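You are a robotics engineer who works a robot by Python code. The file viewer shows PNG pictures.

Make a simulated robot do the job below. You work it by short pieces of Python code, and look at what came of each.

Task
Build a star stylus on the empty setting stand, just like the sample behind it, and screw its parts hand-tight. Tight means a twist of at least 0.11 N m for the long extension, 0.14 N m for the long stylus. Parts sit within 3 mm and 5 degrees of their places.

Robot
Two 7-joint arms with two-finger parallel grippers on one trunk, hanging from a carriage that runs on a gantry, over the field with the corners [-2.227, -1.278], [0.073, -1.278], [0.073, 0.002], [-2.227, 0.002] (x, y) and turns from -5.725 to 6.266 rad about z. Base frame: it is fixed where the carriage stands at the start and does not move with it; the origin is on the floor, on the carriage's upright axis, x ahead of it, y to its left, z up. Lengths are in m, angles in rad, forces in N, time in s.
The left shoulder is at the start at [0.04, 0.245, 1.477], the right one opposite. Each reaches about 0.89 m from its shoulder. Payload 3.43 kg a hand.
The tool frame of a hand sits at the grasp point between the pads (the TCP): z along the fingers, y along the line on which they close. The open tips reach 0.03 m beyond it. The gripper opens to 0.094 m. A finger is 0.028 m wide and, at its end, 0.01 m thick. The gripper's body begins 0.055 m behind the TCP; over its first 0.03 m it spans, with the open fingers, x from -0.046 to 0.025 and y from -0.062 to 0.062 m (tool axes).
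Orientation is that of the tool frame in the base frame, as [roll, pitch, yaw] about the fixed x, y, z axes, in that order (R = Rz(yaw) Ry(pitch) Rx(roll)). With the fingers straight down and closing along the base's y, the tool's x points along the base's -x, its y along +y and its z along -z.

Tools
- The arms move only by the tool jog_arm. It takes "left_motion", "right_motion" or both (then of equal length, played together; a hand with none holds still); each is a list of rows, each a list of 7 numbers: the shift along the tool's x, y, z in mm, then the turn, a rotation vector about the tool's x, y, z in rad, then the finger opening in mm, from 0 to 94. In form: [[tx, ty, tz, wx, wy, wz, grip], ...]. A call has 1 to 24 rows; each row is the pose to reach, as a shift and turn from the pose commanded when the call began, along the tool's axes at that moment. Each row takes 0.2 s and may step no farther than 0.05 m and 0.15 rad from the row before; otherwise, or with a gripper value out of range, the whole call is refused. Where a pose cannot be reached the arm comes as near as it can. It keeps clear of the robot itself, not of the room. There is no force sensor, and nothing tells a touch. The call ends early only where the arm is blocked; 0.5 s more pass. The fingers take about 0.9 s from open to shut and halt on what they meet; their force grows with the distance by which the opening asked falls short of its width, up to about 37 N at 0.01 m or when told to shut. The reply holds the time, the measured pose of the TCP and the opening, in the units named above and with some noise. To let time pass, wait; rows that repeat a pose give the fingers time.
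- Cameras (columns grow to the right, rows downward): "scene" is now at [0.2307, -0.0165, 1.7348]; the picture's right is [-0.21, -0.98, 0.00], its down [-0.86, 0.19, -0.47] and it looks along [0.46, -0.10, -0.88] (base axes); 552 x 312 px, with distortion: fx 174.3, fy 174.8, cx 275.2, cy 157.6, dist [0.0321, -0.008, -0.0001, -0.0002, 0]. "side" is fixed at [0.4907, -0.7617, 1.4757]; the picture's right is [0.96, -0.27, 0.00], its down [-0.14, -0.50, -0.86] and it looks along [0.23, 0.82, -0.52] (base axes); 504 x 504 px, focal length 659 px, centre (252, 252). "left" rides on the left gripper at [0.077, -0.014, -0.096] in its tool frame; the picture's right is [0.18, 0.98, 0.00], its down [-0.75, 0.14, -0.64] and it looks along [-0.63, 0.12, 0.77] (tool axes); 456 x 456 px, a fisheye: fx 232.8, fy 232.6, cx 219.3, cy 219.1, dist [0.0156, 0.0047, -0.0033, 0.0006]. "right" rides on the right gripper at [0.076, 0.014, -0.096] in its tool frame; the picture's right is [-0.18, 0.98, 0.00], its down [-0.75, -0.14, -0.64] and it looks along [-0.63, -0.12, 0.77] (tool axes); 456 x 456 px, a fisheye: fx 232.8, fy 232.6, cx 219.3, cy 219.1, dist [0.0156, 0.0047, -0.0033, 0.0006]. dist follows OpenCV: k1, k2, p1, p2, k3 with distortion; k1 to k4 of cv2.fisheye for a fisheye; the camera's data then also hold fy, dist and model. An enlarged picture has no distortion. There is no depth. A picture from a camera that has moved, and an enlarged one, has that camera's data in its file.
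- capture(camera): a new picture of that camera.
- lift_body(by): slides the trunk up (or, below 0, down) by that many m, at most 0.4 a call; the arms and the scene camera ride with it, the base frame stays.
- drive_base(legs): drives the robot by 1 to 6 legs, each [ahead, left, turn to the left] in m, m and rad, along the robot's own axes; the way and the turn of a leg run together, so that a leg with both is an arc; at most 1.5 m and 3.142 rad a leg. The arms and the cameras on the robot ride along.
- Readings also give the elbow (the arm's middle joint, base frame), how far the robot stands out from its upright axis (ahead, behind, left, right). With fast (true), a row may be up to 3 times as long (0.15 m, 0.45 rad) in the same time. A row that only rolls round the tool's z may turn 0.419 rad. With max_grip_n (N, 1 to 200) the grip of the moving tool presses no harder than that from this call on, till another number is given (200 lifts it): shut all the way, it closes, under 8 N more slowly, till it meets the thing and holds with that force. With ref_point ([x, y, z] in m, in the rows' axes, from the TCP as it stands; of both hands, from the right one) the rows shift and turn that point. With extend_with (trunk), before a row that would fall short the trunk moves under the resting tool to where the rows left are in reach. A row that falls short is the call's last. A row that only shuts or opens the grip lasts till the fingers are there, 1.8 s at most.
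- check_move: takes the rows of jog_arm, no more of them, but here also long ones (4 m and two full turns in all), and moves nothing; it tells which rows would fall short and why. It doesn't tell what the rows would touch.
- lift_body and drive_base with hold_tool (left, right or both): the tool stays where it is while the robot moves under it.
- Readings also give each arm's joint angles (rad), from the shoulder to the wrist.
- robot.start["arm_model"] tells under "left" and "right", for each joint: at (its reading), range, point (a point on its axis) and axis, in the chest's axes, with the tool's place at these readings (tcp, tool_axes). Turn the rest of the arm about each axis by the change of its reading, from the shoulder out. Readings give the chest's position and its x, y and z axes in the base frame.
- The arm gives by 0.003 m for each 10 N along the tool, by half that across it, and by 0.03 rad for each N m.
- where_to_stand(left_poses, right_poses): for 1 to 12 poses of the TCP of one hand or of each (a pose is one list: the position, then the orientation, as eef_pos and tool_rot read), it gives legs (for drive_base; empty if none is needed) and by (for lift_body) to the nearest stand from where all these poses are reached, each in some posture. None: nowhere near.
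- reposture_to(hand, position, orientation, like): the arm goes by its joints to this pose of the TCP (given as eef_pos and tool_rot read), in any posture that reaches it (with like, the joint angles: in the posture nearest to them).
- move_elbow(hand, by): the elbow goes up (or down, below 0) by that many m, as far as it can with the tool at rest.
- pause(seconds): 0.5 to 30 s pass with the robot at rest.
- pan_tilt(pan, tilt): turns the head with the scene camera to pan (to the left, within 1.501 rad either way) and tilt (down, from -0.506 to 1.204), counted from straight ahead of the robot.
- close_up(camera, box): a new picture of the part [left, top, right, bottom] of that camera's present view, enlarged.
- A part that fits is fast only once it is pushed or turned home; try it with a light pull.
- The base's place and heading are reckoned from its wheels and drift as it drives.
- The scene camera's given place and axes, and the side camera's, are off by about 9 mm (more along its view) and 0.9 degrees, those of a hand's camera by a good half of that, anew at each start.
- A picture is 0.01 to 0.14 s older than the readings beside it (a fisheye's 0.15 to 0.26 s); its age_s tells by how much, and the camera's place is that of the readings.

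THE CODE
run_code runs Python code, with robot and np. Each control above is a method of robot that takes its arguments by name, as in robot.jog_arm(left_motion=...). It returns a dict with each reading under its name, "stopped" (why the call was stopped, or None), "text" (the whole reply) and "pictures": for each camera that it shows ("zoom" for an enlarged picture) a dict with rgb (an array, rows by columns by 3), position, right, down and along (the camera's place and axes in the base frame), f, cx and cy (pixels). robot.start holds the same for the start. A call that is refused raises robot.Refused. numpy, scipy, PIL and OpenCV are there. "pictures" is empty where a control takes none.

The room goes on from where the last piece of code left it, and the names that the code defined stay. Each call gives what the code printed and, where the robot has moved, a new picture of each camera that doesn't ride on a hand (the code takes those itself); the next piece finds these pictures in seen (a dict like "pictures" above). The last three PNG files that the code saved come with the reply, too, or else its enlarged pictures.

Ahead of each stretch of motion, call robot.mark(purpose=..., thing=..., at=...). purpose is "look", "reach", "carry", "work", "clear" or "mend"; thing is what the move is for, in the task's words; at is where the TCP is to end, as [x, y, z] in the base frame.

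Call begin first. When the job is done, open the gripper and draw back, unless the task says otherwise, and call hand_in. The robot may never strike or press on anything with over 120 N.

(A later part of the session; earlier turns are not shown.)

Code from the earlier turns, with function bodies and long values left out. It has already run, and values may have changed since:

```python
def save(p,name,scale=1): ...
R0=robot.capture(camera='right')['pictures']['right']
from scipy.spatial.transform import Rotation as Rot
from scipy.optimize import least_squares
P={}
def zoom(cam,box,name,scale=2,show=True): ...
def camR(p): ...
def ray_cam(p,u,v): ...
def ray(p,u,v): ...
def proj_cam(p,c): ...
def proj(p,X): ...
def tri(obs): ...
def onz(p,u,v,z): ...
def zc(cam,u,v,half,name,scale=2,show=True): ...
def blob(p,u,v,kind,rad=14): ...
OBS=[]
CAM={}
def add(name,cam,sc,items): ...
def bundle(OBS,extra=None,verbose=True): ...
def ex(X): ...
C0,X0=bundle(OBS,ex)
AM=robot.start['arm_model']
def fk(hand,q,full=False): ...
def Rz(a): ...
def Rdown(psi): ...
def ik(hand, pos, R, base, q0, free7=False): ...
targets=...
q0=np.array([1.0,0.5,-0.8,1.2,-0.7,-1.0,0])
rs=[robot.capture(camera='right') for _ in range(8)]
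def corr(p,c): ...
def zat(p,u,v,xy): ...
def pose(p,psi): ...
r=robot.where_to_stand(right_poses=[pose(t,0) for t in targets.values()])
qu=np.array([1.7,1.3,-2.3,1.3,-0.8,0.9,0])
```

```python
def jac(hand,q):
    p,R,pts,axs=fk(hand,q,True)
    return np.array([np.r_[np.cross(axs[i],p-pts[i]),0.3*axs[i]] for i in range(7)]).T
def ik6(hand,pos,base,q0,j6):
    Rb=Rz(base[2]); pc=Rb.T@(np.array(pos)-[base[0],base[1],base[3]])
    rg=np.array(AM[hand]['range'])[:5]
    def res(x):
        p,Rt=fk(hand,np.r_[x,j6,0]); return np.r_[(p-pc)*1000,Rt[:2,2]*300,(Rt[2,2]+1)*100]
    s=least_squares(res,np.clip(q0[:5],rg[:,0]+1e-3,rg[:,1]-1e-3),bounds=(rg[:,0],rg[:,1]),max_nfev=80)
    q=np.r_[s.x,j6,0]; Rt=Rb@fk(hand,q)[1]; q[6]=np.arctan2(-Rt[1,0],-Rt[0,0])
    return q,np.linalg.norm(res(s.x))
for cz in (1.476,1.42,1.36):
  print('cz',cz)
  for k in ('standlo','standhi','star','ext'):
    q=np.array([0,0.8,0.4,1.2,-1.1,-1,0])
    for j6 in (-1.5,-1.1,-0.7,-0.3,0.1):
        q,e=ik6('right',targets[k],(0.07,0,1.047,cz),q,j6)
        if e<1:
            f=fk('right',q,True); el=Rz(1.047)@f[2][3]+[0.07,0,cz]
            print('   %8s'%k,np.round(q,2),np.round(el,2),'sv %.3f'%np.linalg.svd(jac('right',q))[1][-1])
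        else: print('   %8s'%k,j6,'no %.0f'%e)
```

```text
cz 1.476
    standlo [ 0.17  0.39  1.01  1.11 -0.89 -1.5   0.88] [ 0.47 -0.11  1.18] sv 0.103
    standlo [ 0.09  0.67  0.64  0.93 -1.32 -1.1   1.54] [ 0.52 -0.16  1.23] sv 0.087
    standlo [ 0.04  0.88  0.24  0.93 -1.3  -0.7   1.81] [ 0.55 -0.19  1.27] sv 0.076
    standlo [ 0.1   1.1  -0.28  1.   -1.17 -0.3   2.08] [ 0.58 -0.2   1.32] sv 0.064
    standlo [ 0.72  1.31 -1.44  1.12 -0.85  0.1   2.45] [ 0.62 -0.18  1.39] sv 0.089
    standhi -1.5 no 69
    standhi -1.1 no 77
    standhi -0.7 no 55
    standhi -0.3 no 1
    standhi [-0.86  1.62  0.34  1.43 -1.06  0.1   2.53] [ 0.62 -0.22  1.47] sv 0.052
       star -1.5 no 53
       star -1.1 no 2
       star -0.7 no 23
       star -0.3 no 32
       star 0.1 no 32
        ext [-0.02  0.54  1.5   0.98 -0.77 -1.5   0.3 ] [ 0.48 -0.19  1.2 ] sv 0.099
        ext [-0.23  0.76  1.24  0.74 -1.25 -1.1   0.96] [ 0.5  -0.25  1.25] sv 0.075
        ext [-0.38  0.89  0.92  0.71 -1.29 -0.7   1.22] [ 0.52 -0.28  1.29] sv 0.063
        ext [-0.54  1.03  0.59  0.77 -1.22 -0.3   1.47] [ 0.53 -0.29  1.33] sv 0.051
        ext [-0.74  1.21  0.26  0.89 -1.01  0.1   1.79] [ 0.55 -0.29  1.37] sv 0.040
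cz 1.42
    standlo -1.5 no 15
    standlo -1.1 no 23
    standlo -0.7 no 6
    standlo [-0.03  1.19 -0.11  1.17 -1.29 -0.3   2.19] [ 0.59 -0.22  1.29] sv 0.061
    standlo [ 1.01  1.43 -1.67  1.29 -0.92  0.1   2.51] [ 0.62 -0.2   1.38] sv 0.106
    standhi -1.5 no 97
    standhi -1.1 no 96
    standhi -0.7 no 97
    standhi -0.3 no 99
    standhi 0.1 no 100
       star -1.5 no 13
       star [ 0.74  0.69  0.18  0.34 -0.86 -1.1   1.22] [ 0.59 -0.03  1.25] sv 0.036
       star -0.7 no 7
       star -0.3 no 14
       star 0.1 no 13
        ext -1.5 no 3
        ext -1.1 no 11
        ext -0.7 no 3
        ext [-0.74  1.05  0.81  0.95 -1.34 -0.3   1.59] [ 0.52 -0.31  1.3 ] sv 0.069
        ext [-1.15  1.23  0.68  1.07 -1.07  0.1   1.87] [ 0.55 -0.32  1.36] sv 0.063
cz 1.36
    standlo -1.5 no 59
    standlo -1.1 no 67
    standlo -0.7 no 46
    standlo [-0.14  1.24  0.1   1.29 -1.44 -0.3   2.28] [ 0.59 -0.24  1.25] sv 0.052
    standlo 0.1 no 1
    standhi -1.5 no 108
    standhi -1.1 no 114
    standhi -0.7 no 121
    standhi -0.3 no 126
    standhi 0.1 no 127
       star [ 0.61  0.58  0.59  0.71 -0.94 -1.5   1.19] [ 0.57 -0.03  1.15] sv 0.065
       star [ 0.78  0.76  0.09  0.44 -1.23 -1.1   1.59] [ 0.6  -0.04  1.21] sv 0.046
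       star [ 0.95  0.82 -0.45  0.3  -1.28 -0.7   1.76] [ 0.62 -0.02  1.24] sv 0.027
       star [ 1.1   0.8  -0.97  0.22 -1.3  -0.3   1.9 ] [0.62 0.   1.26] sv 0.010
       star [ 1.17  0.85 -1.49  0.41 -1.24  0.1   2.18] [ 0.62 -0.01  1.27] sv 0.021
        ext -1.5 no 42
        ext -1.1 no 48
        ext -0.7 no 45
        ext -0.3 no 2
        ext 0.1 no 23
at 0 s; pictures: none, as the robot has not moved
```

```python
rng=np.random.default_rng(0)
for cz in (1.40,1.34,1.28,1.18):
  print('cz',cz)
  for k in ('disc','standlo','standhi','star','starhi','ext'):
    for j6 in (0.1,0.35,0.6,0.9):
        sols=[]
        for q in (np.array([1.5,1.4,-2,1.2,-1.0,0,0]),np.array([-0.5,1.8,-0.3,1.2,-1.0,0,0]),np.array([-0.5,2.2,-0.8,1.4,0,0,0])):
            q,e=ik6('right',targets[k],(0.07,0,1.047,cz),q,j6)
            if e<1 and not any(np.abs(q-s)[:6].max()<0.05 for s in sols): sols.append(q)
        for q in sols:
            f=fk('right',q,True); el=Rz(1.047)@f[2][3]+[0.07,0,cz]
            print('   %8s'%k,np.round(q,2),np.round(el,2),'sv %.3f'%np.linalg.svd(jac('right',q))[1][-1])
```

```text
cz 1.4
    standlo [ 1.19  1.47 -1.82  1.33 -0.95  0.1   2.52] [ 0.62 -0.21  1.37] sv 0.111
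    standlo [-1.06  2.03 -0.14  1.43 -0.33  0.35  2.98] [ 0.64 -0.12  1.44] sv 0.088
    standhi [ 0.42  1.66 -0.73  1.52 -1.27  0.1   2.53] [ 0.61 -0.24  1.42] sv 0.064
    standhi [-0.28  1.96 -0.44  1.6  -0.82  0.35  2.76] [ 0.61 -0.2   1.5 ] sv 0.069
       star [ 1.34  0.83 -2.37  0.64 -0.74  0.6   2.77] [ 0.62 -0.    1.32] sv 0.049
     starhi [ 1.38  1.03 -1.63  0.74 -1.34  0.1   2.35] [ 0.64 -0.06  1.36] sv 0.052
     starhi [ 1.6   1.02 -2.13  0.86 -1.16  0.35  2.53] [ 0.64 -0.05  1.39] sv 0.063
        ext [ 1.88  1.92 -2.32  1.12 -1.11  0.1   1.88] [ 0.54 -0.32  1.35] sv 0.075
        ext [ 1.16  1.8  -2.04  1.23 -0.75  0.35  2.17] [ 0.57 -0.3   1.41] sv 0.100
cz 1.34
       disc [-0.48  2.01 -0.66  1.87 -0.36  0.1   2.94] [ 0.62 -0.18  1.44] sv 0.096
    standlo [-0.68  1.62  0.17  1.44 -1.08  0.1   2.53] [ 0.61 -0.22  1.34] sv 0.031
    standlo [-0.69  1.99 -0.3   1.53 -0.54  0.35  2.88] [ 0.63 -0.15  1.42] sv 0.078
    standhi [ 0.64  1.69 -0.76  1.54 -1.45  0.1   2.51] [ 0.6  -0.25  1.37] sv 0.068
    standhi [-0.01  1.94 -0.47  1.62 -1.07  0.35  2.67] [ 0.6  -0.22  1.45] sv 0.065
       star [ 1.22  0.93 -1.54  0.55 -1.26  0.1   2.25] [ 0.63 -0.03  1.26] sv 0.035
       star [ 1.39  0.95 -2.    0.71 -1.09  0.35  2.48] [ 0.63 -0.03  1.29] sv 0.050
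     starhi [ 1.54  1.08 -1.71  0.83 -1.44  0.1   2.38] [ 0.64 -0.07  1.33] sv 0.059
     starhi [ 1.79  1.05 -2.21  0.94 -1.26  0.35  2.52] [ 0.64 -0.07  1.36] sv 0.067
     starhi [-1.1   2.2   0.36  1.08 -0.92  0.6   2.79] [ 0.63 -0.05  1.41] sv 0.080
        ext [ 1.62  1.96 -1.99  1.23 -1.22  0.1   1.91] [ 0.53 -0.34  1.32] sv 0.097
        ext [ 0.97  1.91 -1.74  1.33 -0.88  0.35  2.15] [ 0.55 -0.32  1.38] sv 0.104
cz 1.28
       disc [ 0.2   1.96 -0.98  1.96 -0.74  0.1   2.81] [ 0.58 -0.25  1.38] sv 0.104
    standlo [ 0.35  1.66 -0.69  1.51 -1.24  0.1   2.53] [ 0.61 -0.24  1.3 ] sv 0.060
    standlo [-0.34  1.96 -0.42  1.6  -0.78  0.35  2.77] [ 0.61 -0.19  1.38] sv 0.070
    standhi [ 0.16  1.93 -0.42  1.6  -1.31  0.35  2.59] [ 0.59 -0.24  1.39] sv 0.061
    standhi [-0.14  2.27 -0.59  1.7  -0.74  0.6   2.84] [ 0.56 -0.18  1.48] sv 0.110
       star [ 1.38  1.03 -1.64  0.75 -1.34  0.1   2.35] [ 0.64 -0.06  1.24] sv 0.053
       star [ 1.61  1.02 -2.14  0.87 -1.16  0.35  2.53] [ 0.64 -0.05  1.27] sv 0.063
     starhi [ 1.94  1.05 -2.24  0.94 -1.39  0.35  2.48] [ 0.64 -0.07  1.33] sv 0.065
     starhi [-0.98  2.19  0.4   1.08 -1.11  0.6   2.69] [ 0.63 -0.06  1.37] sv 0.075
        ext [ 1.48  2.   -1.73  1.29 -1.35  0.1   1.91] [ 0.52 -0.35  1.29] sv 0.101
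        ext [ 0.93  2.   -1.56  1.38 -1.04  0.35  2.1 ] [ 0.54 -0.33  1.35] sv 0.101
        ext [-1.15  2.22 -1.33  1.38  1.04  0.35 -2.89] [ 0.64 -0.09  1.35] sv 0.107
        ext [-0.02  2.1  -1.34  1.5  -0.21  0.6   2.61] [ 0.57 -0.23  1.43] sv 0.117
        ext [-0.39  2.15 -1.32  1.5   0.21  0.6   2.88] [ 0.6  -0.18  1.43] sv 0.126
cz 1.18
       disc [ 1.07  1.96 -1.26  2.01 -1.36  0.1   2.71] [ 0.54 -0.32  1.24] sv 0.131
       disc [-0.05  2.37 -0.88  2.09 -0.44  0.35  2.98] [ 0.54 -0.19  1.41] sv 0.135
    standlo [ 0.09  1.94 -0.46  1.61 -1.19  0.35  2.63] [ 0.59 -0.23  1.29] sv 0.064
    standlo [-0.29  2.34 -0.65  1.72 -0.47  0.6   2.98] [ 0.57 -0.14  1.39] sv 0.122
    standhi [ 0.08  2.17 -0.35  1.57 -1.32  0.6   2.56] [ 0.56 -0.22  1.36] sv 0.087
       star [ 1.9   1.05 -2.24  0.95 -1.35  0.35  2.5 ] [ 0.64 -0.07  1.22] sv 0.067
       star [-1.01  2.19  0.38  1.08 -1.05  0.6   2.72] [ 0.63 -0.06  1.26] sv 0.077
     starhi [-0.89  2.23  0.52  0.93 -1.44  0.6   2.46] [ 0.62 -0.06  1.3 ] sv 0.057
     starhi [-0.7   2.4  -0.03  1.15 -0.92  0.9   2.83] [ 0.59 -0.04  1.35] sv 0.083
        ext [ 0.93  2.09 -1.29  1.38 -1.35  0.35  1.99] [ 0.52 -0.34  1.27] sv 0.092
        ext [-1.12  2.31 -1.63  1.38  1.35  0.35 -2.78] [ 0.63 -0.07  1.27] sv 0.101
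        ext [ 0.48  2.2  -1.27  1.48 -0.92  0.6   2.21] [ 0.52 -0.3   1.34] sv 0.102
at 0 s; pictures: none, as the robot has not moved
```

```python
def show(r):
    print({k:(np.round(v,4).tolist() if isinstance(v,(list,np.ndarray)) else v) for k,v in r.items() if k in('stopped','clock','right_eef_pos','right_tool_rot','right_grip_width','right_joint angles','right_elbow','chest position','robot x, y, heading')})
robot.mark(purpose='reach',thing='gold adapter plate',at=[0.70,-0.0915,0.913])
r=robot.drive_base(legs=[[0.072,0,0],[0,0,1.047]]); show(r); print(r['text'])
r=robot.lift_body(by=-0.09); show(r); LAST=r
P['R1']=robot.capture(camera='right')['pictures']['right']; save(P['R1'],'R1.png',2)
```

```text
{'stopped': None, 'clock': 3.5, 'right_eef_pos': [0.6334, 0.2878, 1.1946], 'right_tool_rot': [-3.139, -0.001, -2.092], 'right_grip_width': 0.0941, 'right_joint angles': [1.658, 0.862, -1.751, 1.52, -1.461, 0.061, 2.227], 'right_elbow': [0.6327, 0.0032, 1.4918], 'robot x, y, heading': [0.0732, -0.0042, 1.053], 'chest position': [0.0734, -0.0012, 1.4766]}
clock: 3.5
left_eef_pos: [0.2935, 0.6215, 1.1404]
left_tool_rot: [-3.14, 0.002, -2.089]
left_grip_width: 0.094
left_joint angles: [0.799, -0.154, -0.131, 1.023, -0.04, -1.834, 0.239]
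left_elbow: [0.0569, 0.3558, 1.2656]
right_eef_pos: [0.6334, 0.2878, 1.1946]
right_tool_rot: [-3.139, -0.001, -2.092]
right_grip_width: 0.0941
right_joint angles: [1.658, 0.862, -1.751, 1.52, -1.461, 0.061, 2.227]
right_elbow: [0.6327, 0.0032, 1.4918]
trunk travel left (down, up): [-0.63, 0.151]
robot x, y, heading: [0.0732, -0.0042, 1.053]
stands out: [0.697, 0.094, 0.312, 0.558]
chest position: [0.0734, -0.0012, 1.4766]
chest axes: [[0.4958, 0.8684, 0.0001], [-0.8684, 0.4958, 0.0003], [0.0002, -0.0002, 1.0]]
head pan, tilt: [-0.215, 1.079]
{'stopped': None, 'clock': 5.2, 'right_eef_pos': [0.6324, 0.2874, 1.1058], 'right_tool_rot': [-3.141, 0.0, -2.092], 'right_grip_width': 0.0941, 'right_joint angles': [1.658, 0.864, -1.751, 1.522, -1.461, 0.061, 2.227], 'right_elbow': [0.634, 0.0045, 1.4003], 'robot x, y, heading': [0.0732, -0.0041, 1.051], 'chest position': [0.0747, -0.001, 1.3874]}
at 5 s; pictures: scene, side, R1.png
```

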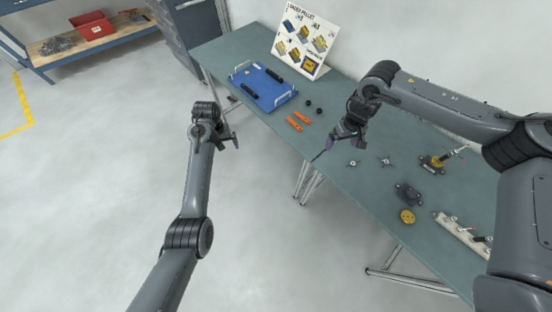

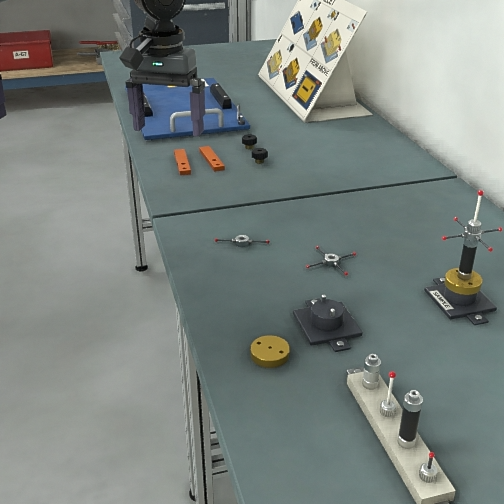

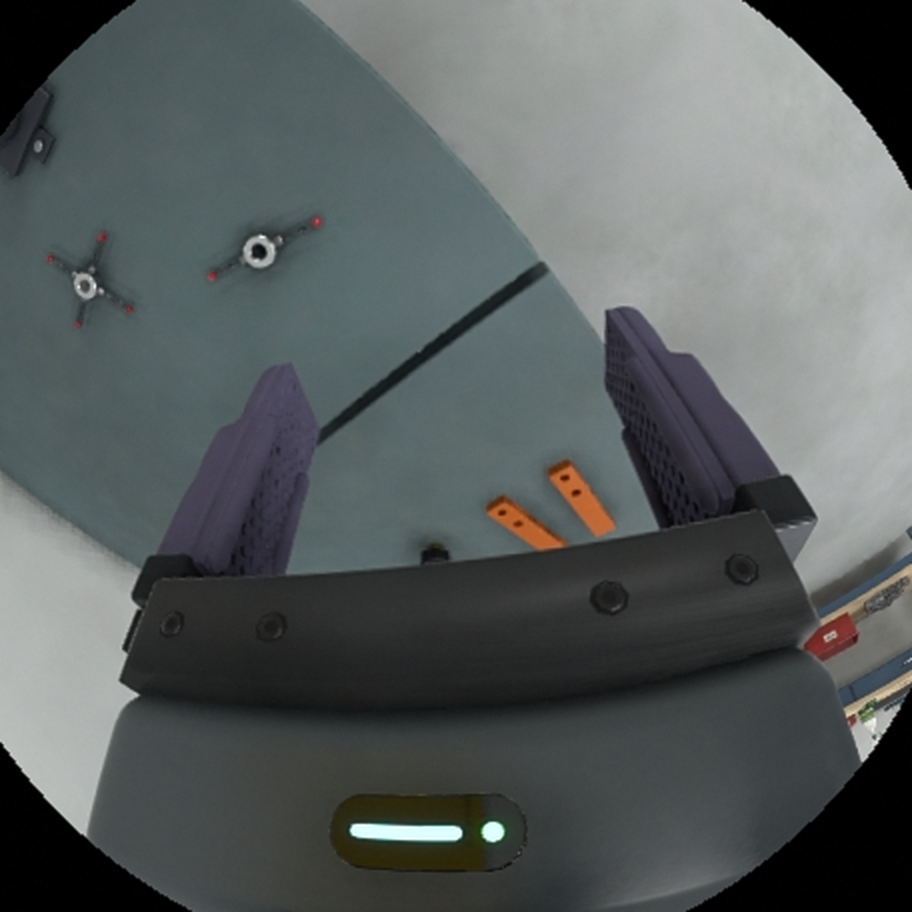

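```python
a=zc('right',50,140,48,'r1_star'); b=zc('right',132,124,38,'r1_t'); c=zc('scene',408,188,62,'sc1_a',2.5)
class Cmd: pass
CMD=Cmd(); CMD.p=np.array([0.6329,0.2876,1.1055]); CMD.R=Rdown(1.050); CMD.psi=1.050; CMD.g=94.
LOG=[]
def mkrows(ws):
    # ws: list of (pos,psi,grip) per row, world frame, upright tool
    rows=[]
    for p,psi,g in ws:
        t=CMD.R.T@(np.array(p)-CMD.p)*1000
        rows.append([float(t[0]),float(t[1]),float(t[2]),0.,0.,float(-(psi-CMD.psi)),float(g)])
    return rows
def seg(p0,psi0,g0,p1,psi1,g1,n,ease=True):
    out=[]
    for i in range(1,n+1):
        s=i/n
        if ease: s=0.5*s+0.5*(3*s*s-2*s**3)
        out.append((np.array(p0)+(np.array(p1)-np.array(p0))*s,psi0+(psi1-psi0)*s,g0+(g1-g0)*s))
    return out
def to(p,psi=None,g=None,n=None,v=0.04,ease=True):
    psi=CMD.psi if psi is None else psi; g=CMD.g if g is None else g
    if n is None: n=max(1,int(np.ceil(max(np.linalg.norm(np.array(p)-CMD.p)/v,abs(psi-CMD.psi)/0.115))))
    return seg(CMD.p,CMD.psi,CMD.g,p,psi,g,n,ease)
def check(ws):
    r=robot.check_move(right_motion=mkrows(ws)); print(r['text']); return r
def go(ws,**kw):
    global LAST
    r=robot.jog_arm(right_motion=mkrows(ws),**kw); LAST=r
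    p,psi,g=ws[-1]; CMD.p=np.array(p,float); CMD.R=CMD.R@Rz(-(psi-CMD.psi)); CMD.psi=psi; CMD.g=g
    Rm=Rot.from_euler('xyz',r['right_tool_rot']).as_matrix()
    dp=(np.array(r['right_eef_pos'])-CMD.p)*1000; dr=Rot.from_matrix(Rm@CMD.R.T).as_rotvec()
    LOG.append((CMD.p.copy(),CMD.psi,dp,dr,r))
    print('t',r['clock'],'stopped',r['stopped'],'cmd',CMD.p,'psi %.3f'%CMD.psi,'dp',np.round(dp,1),'dr',np.round(dr,3),'grip',r['right_grip_width'],'q',r['right_joint angles'],'chest z',r['chest position'][2])
    extra=[l for l in r['text'].split('\n') if not any(l.startswith(k) for k in('clock','left_','right_','trunk travel','robot x','stands out','chest','head pan'))]
    if extra: print(extra)
    return r
ws=to([0.7005,-0.0915,0.99],0.738,80); print(len(ws)); check(ws)
```

```text
11
every row is in reach
at 5 s; pictures: scene, side, r1_star.png, r1_t.png, sc1_a.png
```

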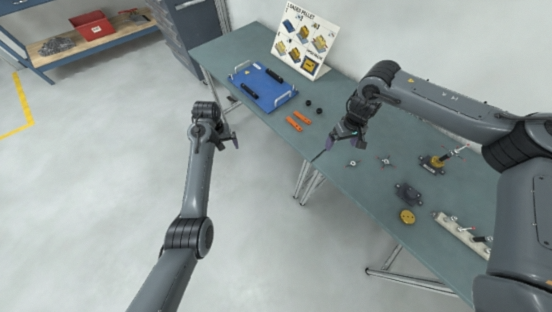

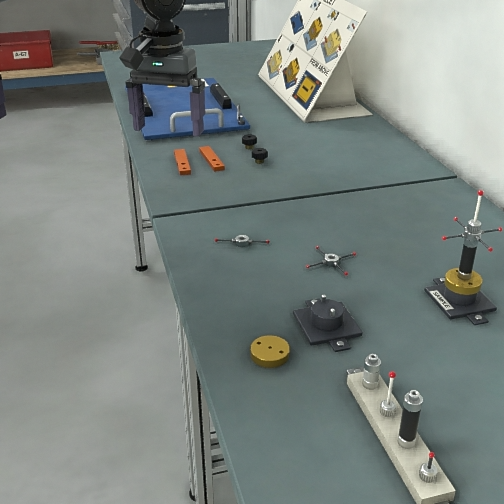

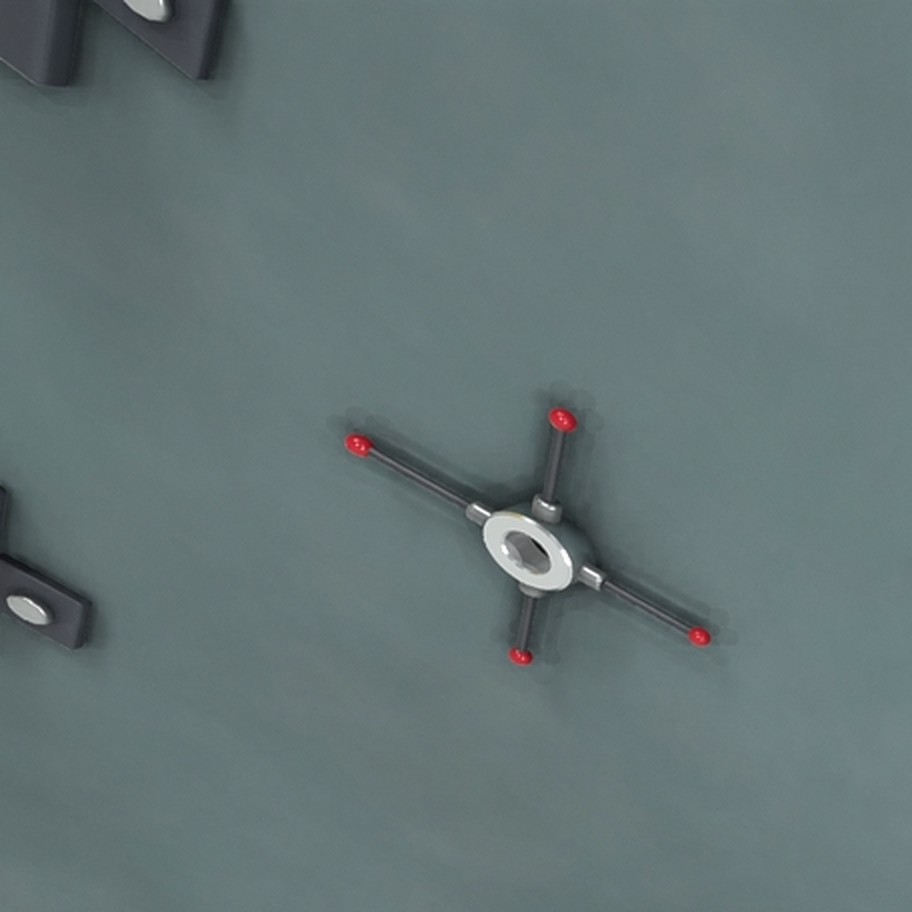

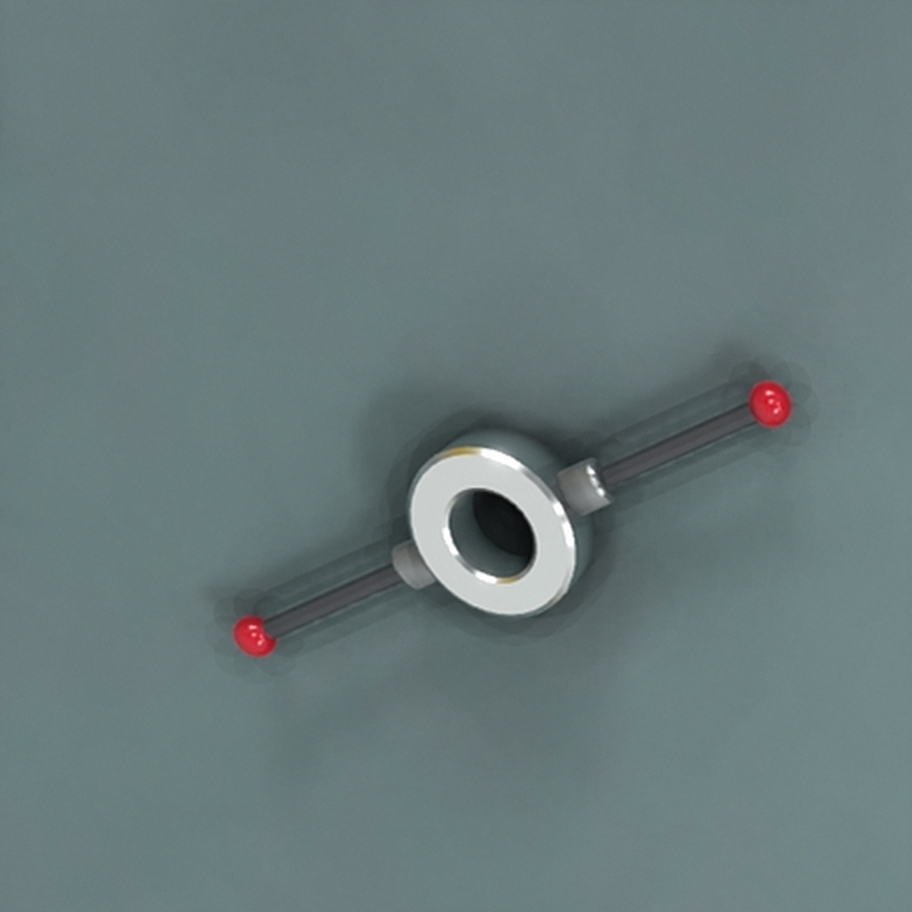

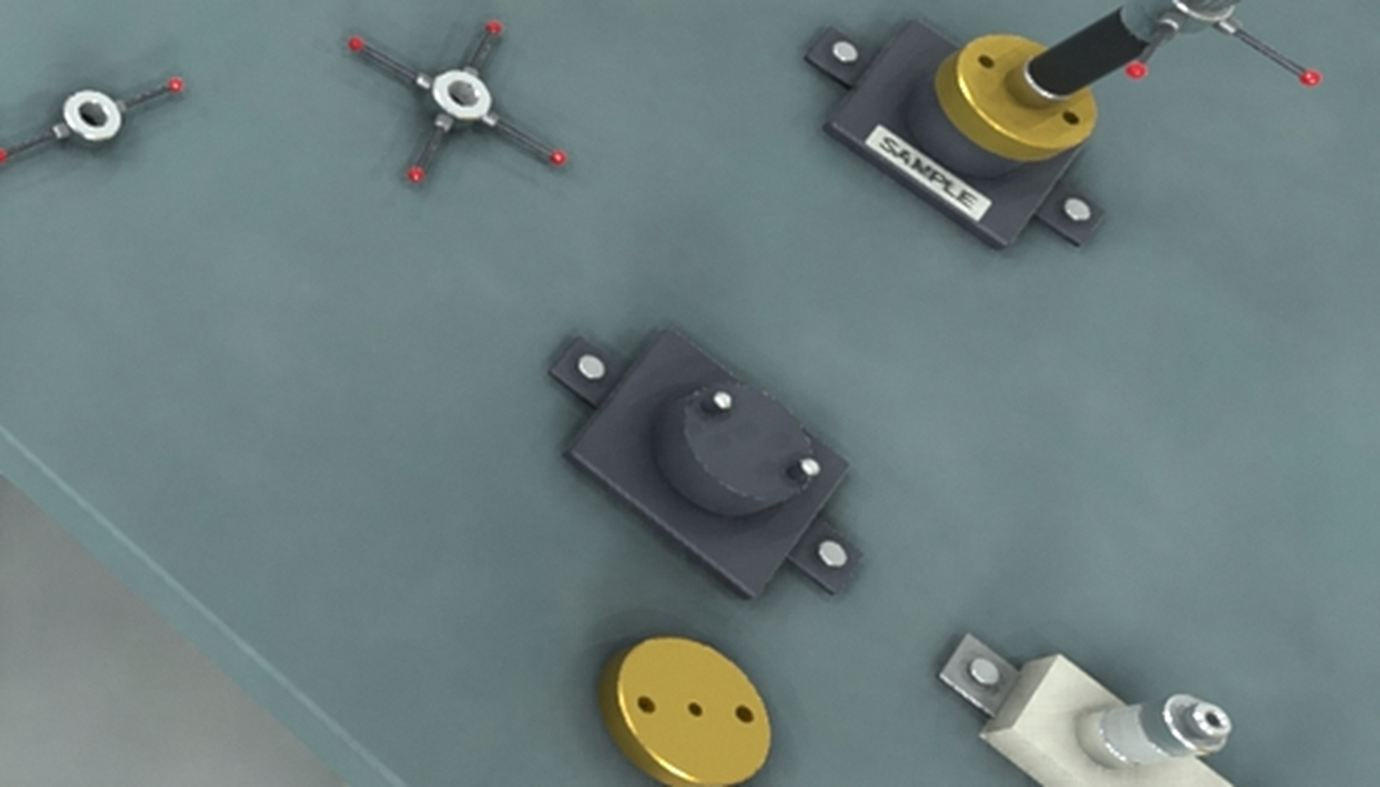

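```python
ws=to([0.7005,-0.0915,0.98],0.738,80,n=12)
go(ws)
P['R2']=robot.capture(camera='right')['pictures']['right']; save(P['R2'],'R2.png',2)
```

```text
t 8.8 stopped None cmd [ 0.7005 -0.0915  0.98  ] psi 0.738 dp [ 0.1  1.8 -0.7] dr [-0.    -0.     0.003] grip 0.0799 q [1.651, 1.841, -2.091, 1.847, -1.148, -0.14, 1.864] chest z 1.3852
["right joints allow a turn about the tool's z of: [1.222, -4.887]"]
at 9 s; pictures: scene, side, R2.png
```

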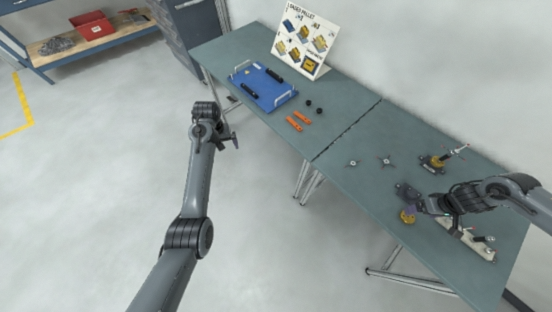

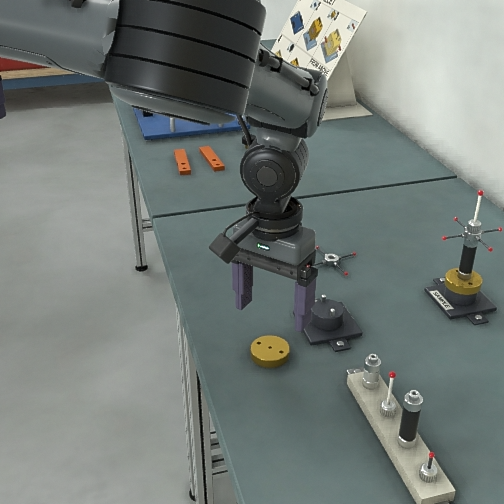

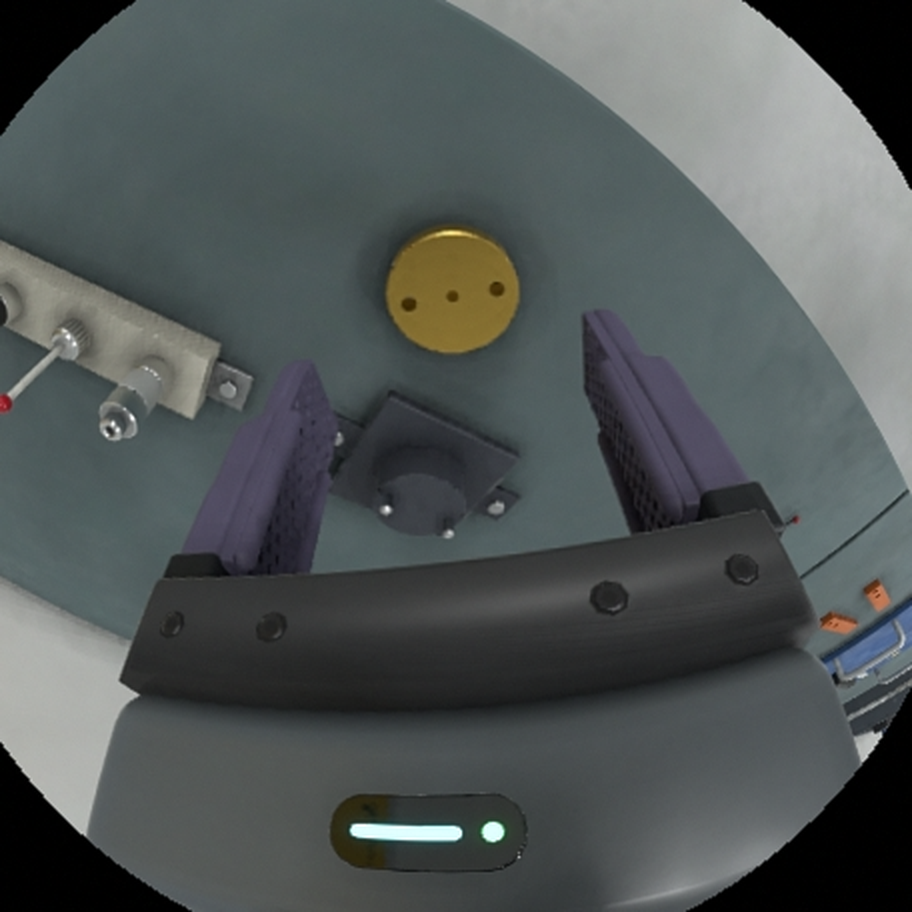

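```python
a=zc('right',226,146,42,'r2_disc'); b=zc('right',212,240,52,'r2_stand'); c=zc('right',60,185,60,'r2_rack',show=False)
d=zc('side',272,300,50,'sd2_f')
```

```text
at 9 s; pictures: r2_disc.png, r2_stand.png, sd2_f.png
```

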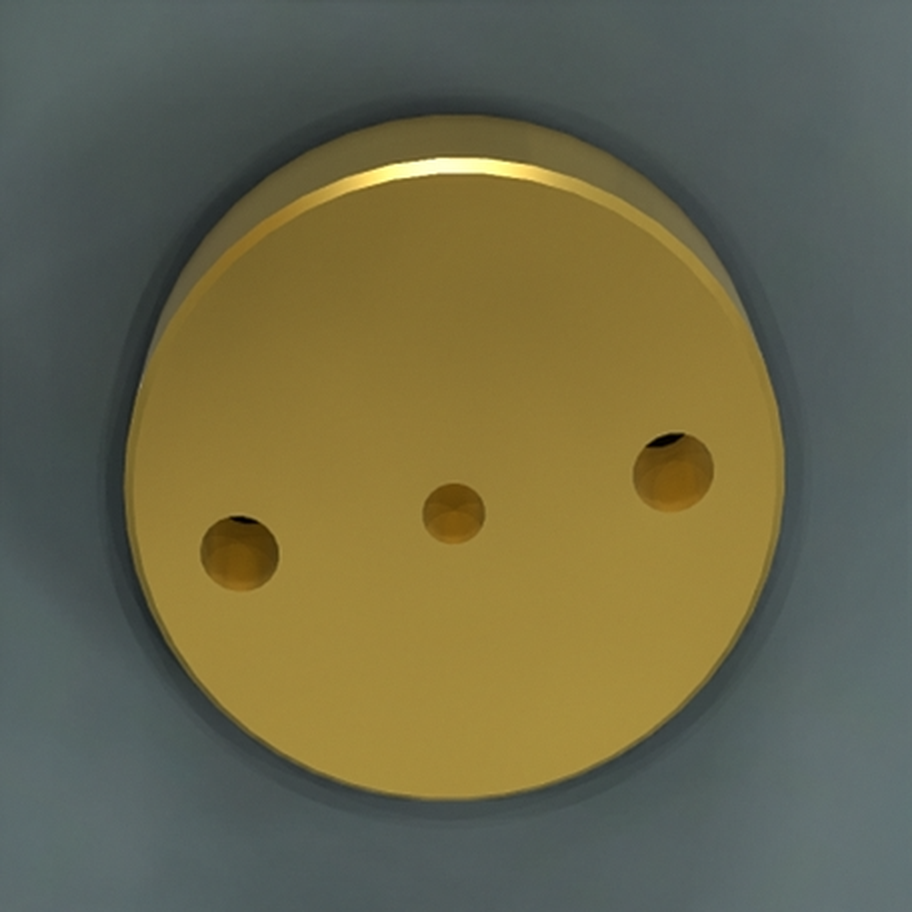

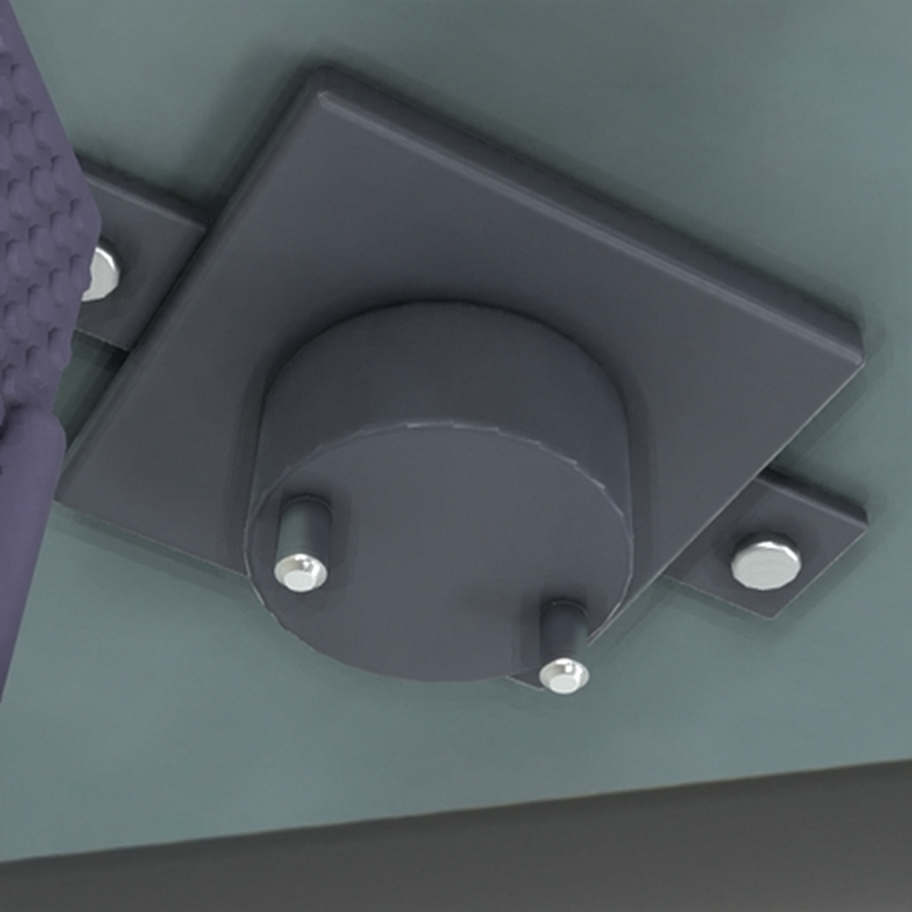

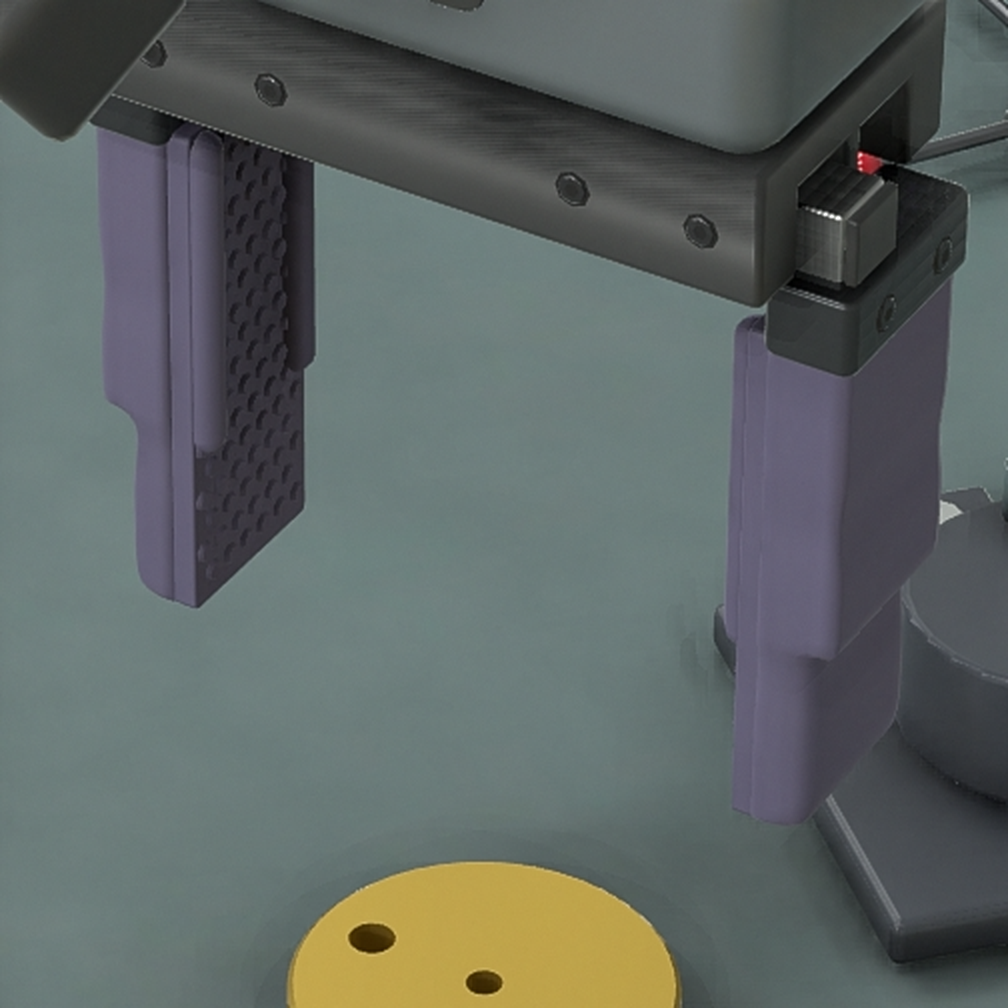

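```python
save(P['r2_rack'],'r2_rack.png',2)
```

```text
at 9 s; pictures: r2_rack.png
```

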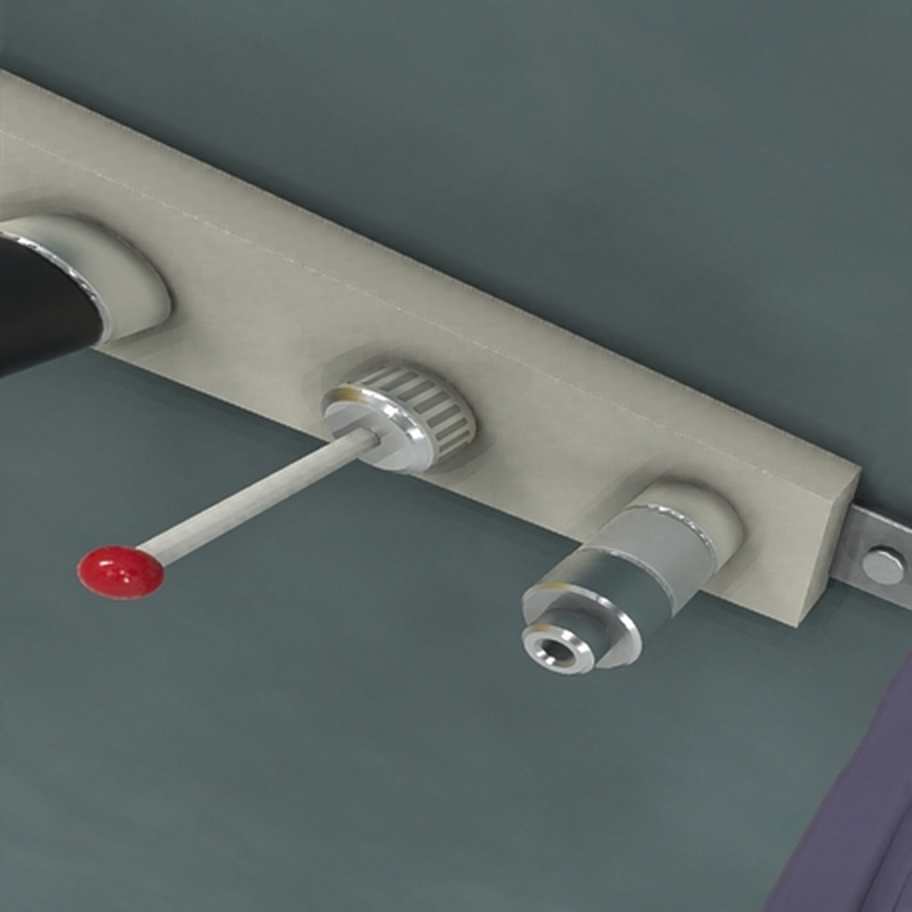

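```python
# nominal mount from this station
Rt=Rot.from_euler('xyz',LAST['right_tool_rot']).as_matrix(); pt=np.array(LAST['right_eef_pos'])
MR=Rt.T@camR(P['R2']); Mp=Rt.T@(P['R2']['position']-pt); print(MR.T,Mp)
Rt0=Rot.from_euler('xyz',robot.start['right_tool_rot']).as_matrix(); print((Rt0.T@camR(R0)).T,Rt0.T@(R0['position']-np.array(robot.start['right_eef_pos'])))
STA={}  # station -> (tcp, R) as read
def station(name,p):
    Rtool=camR(p)@MR.T; STA[name]=(p['position']-Rtool@Mp,Rtool)
station('R0',R0); station('R1',P['R1']); station('R2',P['R2'])
PIC={}  # pic -> (mount, station)
for n,c in CAM.items(): PIC[n]={'side':('side',None),'scene':('scene','S0'),'left0':('left','L0'),'right0':('right','R0')}[c]
def add2(name,mount,sta,sc,items):
    add(name,mount,sc,items); PIC[name]=(mount,sta)
add2('r1_star','right','R1',2,[('sYm',358,444,'red',12),('sXm',563,420,'red',12),('sYp',699,636,'red',10),('sXp',520,656,'red',10),('sC',526,552)])
add2('r1_t','right','R1',2,[('tA',770,403,'red',16),('tB',254,635,'red',16)])
add2('sc1_a','scene','S1',2.5,[('sYp',356,44,'red',7),('sXp',493,28,'red',7),('sXm',416,175,'red',7),('sYm',559,158,'red',7),('tB',176,86,'red',7),('mXm',1136,71,'red',7),('mYm',1311,78,'red',7),('dA',646,704,'dark',7),('dC',695,709,'dark',6),('dB',744,714,'dark',7),('bL',592,367),('bR',833,553),('pL',723,400),('pR',811,467),('sext',1211,719),('mbR',1078,209),('mhR',1071,118,'dark',6)])
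add2('r2_disc','right','R2',2,[('dA',673.5,472.5),('dC',454,513.5),('dB',240,553.5)])
add2('r2_stand','right','R2',2,[('pR',301,580),('pL',563.5,684),('bL',767,568)])
add2('r2_rack','right','R2',2,[('sty',121,572,'red',30),('sext',555,652)])
add2('sd2_f','side','R2',2,[('T_b1',268.5,90),('T_b2',570.5,189),('T_b3',700,231.5),('T_tipP',196,607)])
add2('R2','right','R2',2,[('T_b0',742,569),('T_b1',609,598),('T_b2',271,627.5),('T_b3',171.5,624)])
def rv(v): return Rot.from_rotvec(v).as_matrix()
class Sol: pass
def bundle2(extra=None,verbose=True,init=None,prior=None):
    mounts=sorted(set(PIC[o[0]][0] for o in OBS)); stas=sorted(set(PIC[o[0]][1] for o in OBS if PIC[o[0]][1])); pts=sorted(set(o[1] for o in OBS))
    x0=[]
    for m in mounts: x0+=list(init.M[m]) if init and m in init.M else [0]*6
    for s in stas: x0+=list(init.S[s]) if init and s in init.S else [0]*6
    x0+=list(init.D) if init else [0]*3
    for p in pts:
        if init and p in init.X: x0+=list(init.X[p])
        elif p in GUESS: x0+=list(GUESS[p])
        elif p in X0: x0+=list(X0[p])
        else: x0+=list(tri([(P[o[0]],o[2],o[3]) for o in OBS if o[1]==p])[0])
    def un(x):
        S=Sol(); i=0; S.M={};S.S={};S.X={}
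        for m in mounts: S.M[m]=x[i:i+6]; i+=6
        for s in stas: S.S[s]=x[i:i+6]; i+=6
        S.D=x[i:i+3]; i+=3
        for p in pts: S.X[p]=x[i:i+3]; i+=3
        return S
    byp={}
    for o in OBS: byp.setdefault(o[0],[]).append(o)
    CR={n:camR(P[n]) for n in byp}
    UV={n:np.array([[o[2],o[3],o[4]] for o in byp[n]]) for n in byp}
    def res(x):
        S=un(x); r=[]
        for n,ob in byp.items():
            o,Rc=campose(S,n,CR[n]); sta=PIC[n][1]
            if any(q[1].startswith('T_') for q in ob): tp,tR=toolpose(S,sta)
            W=np.array([tp+tR@S.X[q[1]] if q[1].startswith('T_') else S.X[q[1]] for q in ob])
            r.append(((proj_cam(P[n],(W-o)@Rc)-UV[n][:,:2])/UV[n][:,2:]).ravel())
        for m,c in S.M.items():
            k=1 if m in('side','scene') else .55
            r.append(np.r_[c[:3]/(np.array([.005,.005,.008])*k),c[3:]/(0.009*k)])
        for s,c in S.S.items(): r.append(np.r_[c[:3]/0.0006,c[3:]/0.0012])
        r.append(S.D/np.array([.002,.002,.003]))
        if extra: r.append(np.array(extra(S.X)))
        return np.concatenate(r)
    s=least_squares(res,np.array(x0,float),loss='soft_l1',f_scale=1.5,x_scale=0.001,max_nfev=40)
    S=un(s.x); rr=res(s.x); i=0
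    for n,ob in byp.items():
        for o in ob:
            if verbose and np.hypot(*rr[i:i+2])>2.5: print('res',o[:2],rr[i:i+2])
            i+=2
    if verbose:
        print('cost',s.cost,'n',len(rr),len(s.x))
        for m in S.M: print(m,S.M[m])
        for m in S.S: print(m,S.S[m])
        print('drift',S.D)
        for p in S.X: print(p,S.X[p])
    return S
def toolpose(S,sta):
    p,R=STA[sta]; c=S.S.get(sta,np.zeros(6)); return p+c[:3],rv(c[3:])@R
def campose(S,n,R=None):
    mount,sta=PIC[n]; p=P[n]; R=camR(p) if R is None else R; o=np.array(p['position'],float)
    c=S.M[mount]; o=o+R@c[:3]; R=R@rv(c[3:])
    if mount!='side' and sta in S.S:
        c=S.S[sta]; piv=STA[sta][0] if sta in STA else np.array(p['position']); Q=rv(c[3:]); o=piv+c[:3]+Q@(o-piv); R=Q@R
    if mount=='side' or sta in('R0','L0','S0'):
        Q=Rz(S.D[2]); o=Q@o+[S.D[0],S.D[1],0]; R=Q@R
    return o,R
def cal(S,n):
    o,R=campose(S,n); q=dict(P[n]); q['position']=o; q['right'],q['down'],q['along']=R.T; return q
GUESS={'T_b0':[0.014,0.05,-0.062],'T_b1':[0.014,0.028,-0.062],'T_b2':[0.014,-0.028,-0.062],'T_b3':[0.014,-0.05,-0.062],'T_tipP':[0.014,0.04,0.03]}
def ex2(X):
    r=ex(X)
    b=[X['T_b%d'%i] for i in range(4)]
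    r+=[(b[i][k]-b[0][k])/0.0001 for i in (1,2,3) for k in (0,2)]+[(b[0][1]+b[3][1])/0.0001,(b[1][1]+b[2][1])/0.0001]
    r+=list((X['T_tipP']-[0.014,0.04,0.03])/0.001)
    r+=[(np.linalg.norm(X['dA']-X['dB'])-np.linalg.norm(X['pL']-X['pR']))/0.0002]
    return r
import time; t=time.time(); S=bundle2(ex2); print(time.time()-t)
```

```text
[[-0.1846  0.9828  0.0009]
 [-0.7532 -0.1409 -0.6425]
 [-0.6314 -0.1193  0.7663]] [ 0.0763  0.0146 -0.0952]
[[-0.1814  0.9834 -0.0021]
 [-0.7549 -0.1406 -0.6406]
 [-0.6303 -0.1146  0.7678]] [ 0.0765  0.015  -0.0962]
cost 33.450929700652935 n 302 153
left [ 0.0034 -0.0035 -0.0072  0.0061  0.014   0.0009]
right [-0.003  -0.0007  0.0081  0.0034 -0.0063  0.0018]
scene [-0.0015 -0.003  -0.0207 -0.0019  0.0014 -0.0008]
side [-0.0017 -0.0006 -0.0013 -0.0047 -0.006   0.0012]
L0 [-0.0002  0.0001 -0.      0.0003  0.0003  0.0002]
R0 [ 0.0002 -0.0003 -0.0004 -0.0011 -0.0001 -0.    ]
R1 [ 0.0003  0.0001 -0.0001  0.0002 -0.0001  0.0007]
R2 [-0.0005 -0.      0.0004 -0.      0.0007 -0.0006]
S0 [ 0.      0.0001  0.      0.0001 -0.0003 -0.    ]
S1 [ 0.0001 -0.      0.     -0.0004  0.      0.    ]
drift [ 0.0004 -0.0007  0.0019]
T_b0 [ 0.0224  0.0394 -0.0618]
T_b1 [ 0.0224  0.0216 -0.0617]
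T_b2 [ 0.0224 -0.0216 -0.0618]
T_b3 [ 0.0224 -0.0394 -0.0618]
T_tipP [0.0136 0.0394 0.0299]
bL [0.7981 0.0058 0.8858]
bR [ 0.7988 -0.098   0.8858]
dA [ 0.6863 -0.0755  0.8928]
dB [ 0.7106 -0.1019  0.8928]
dC [ 0.6984 -0.0887  0.8928]
ext [ 0.7995 -0.2956  0.9716]
mT [ 1.0177 -0.0449  1.0649]
mXm [ 0.9718 -0.045   0.9991]
mXp [ 1.0637 -0.0446  0.9991]
mYm [ 1.0178 -0.0909  0.9991]
mYp [1.0174 0.0015 0.9991]
mbR [ 1.018  -0.0967  0.8858]
mhR [ 1.0178 -0.0627  0.9231]
pL [ 0.7983 -0.028   0.9198]
pR [ 0.7984 -0.0638  0.9198]
sC [0.8662 0.1105 0.8913]
sXm [0.8211 0.1024 0.8857]
sXp [0.9115 0.1189 0.8858]
sYm [0.8742 0.0653 0.8858]
sYp [0.8577 0.1558 0.8859]
sext [ 0.7991 -0.1955  0.9415]
ssty [ 0.7998 -0.3453  0.9287]
sty [ 0.7995 -0.2455  0.9546]
tA [0.694  0.2286 0.8858]
tB [0.7802 0.1976 0.8858]
22.42350482940674
at 9 s; pictures: none, as the robot has not moved
```

```python
def yaw_of(R): return np.arctan2(-R[1,0],-R[0,0])
tp,tR=toolpose(S,'R2'); print(tp,yaw_of(tR),tR[:,2],STA['R2'][0],LAST['right_eef_pos'])
# re-anchor my book-keeping of the commanded pose on the fit
CMD.p=0.5*(tp+CMD.p+np.array([0.0001,0.0012,-0.0003])); CMD.psi=0.740; CMD.R=Rdown(0.740); print(CMD.p)
c=S.X['dC']; d=S.X['dA']-S.X['dB']; psi=np.arctan2(d[1],d[0])-np.pi/2; print(psi)
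ws=to([c[0],c[1],0.9135],psi,70,n=5)
go(ws)
P['R3']=robot.capture(camera='right')['pictures']['right']; save(P['R3'],'R3.png',2)
d=zc('side',270,335,42,'sd3_f')
```

```text
[ 0.7001 -0.0897  0.9797] 0.7399483062989187 [-0.0003 -0.0005 -1.    ] [ 0.7006 -0.0897  0.9793] [0.7006, -0.0897, 0.9793]
[ 0.7004 -0.09    0.9797]
0.7413985436483235
t 10.6 stopped None cmd [ 0.6984 -0.0887  0.9135] psi 0.741 dp [ 1.7 -2.7  0. ] dr [-0.004  0.002 -0.003] grip 0.0752 q [1.508, 1.695, -2.232, 1.738, -0.859, -0.103, 1.887] chest z 1.3875
["right joints allow a turn about the tool's z of: [1.047, -4.887]"]
at 11 s; pictures: scene, side, R3.png, sd3_f.png
```

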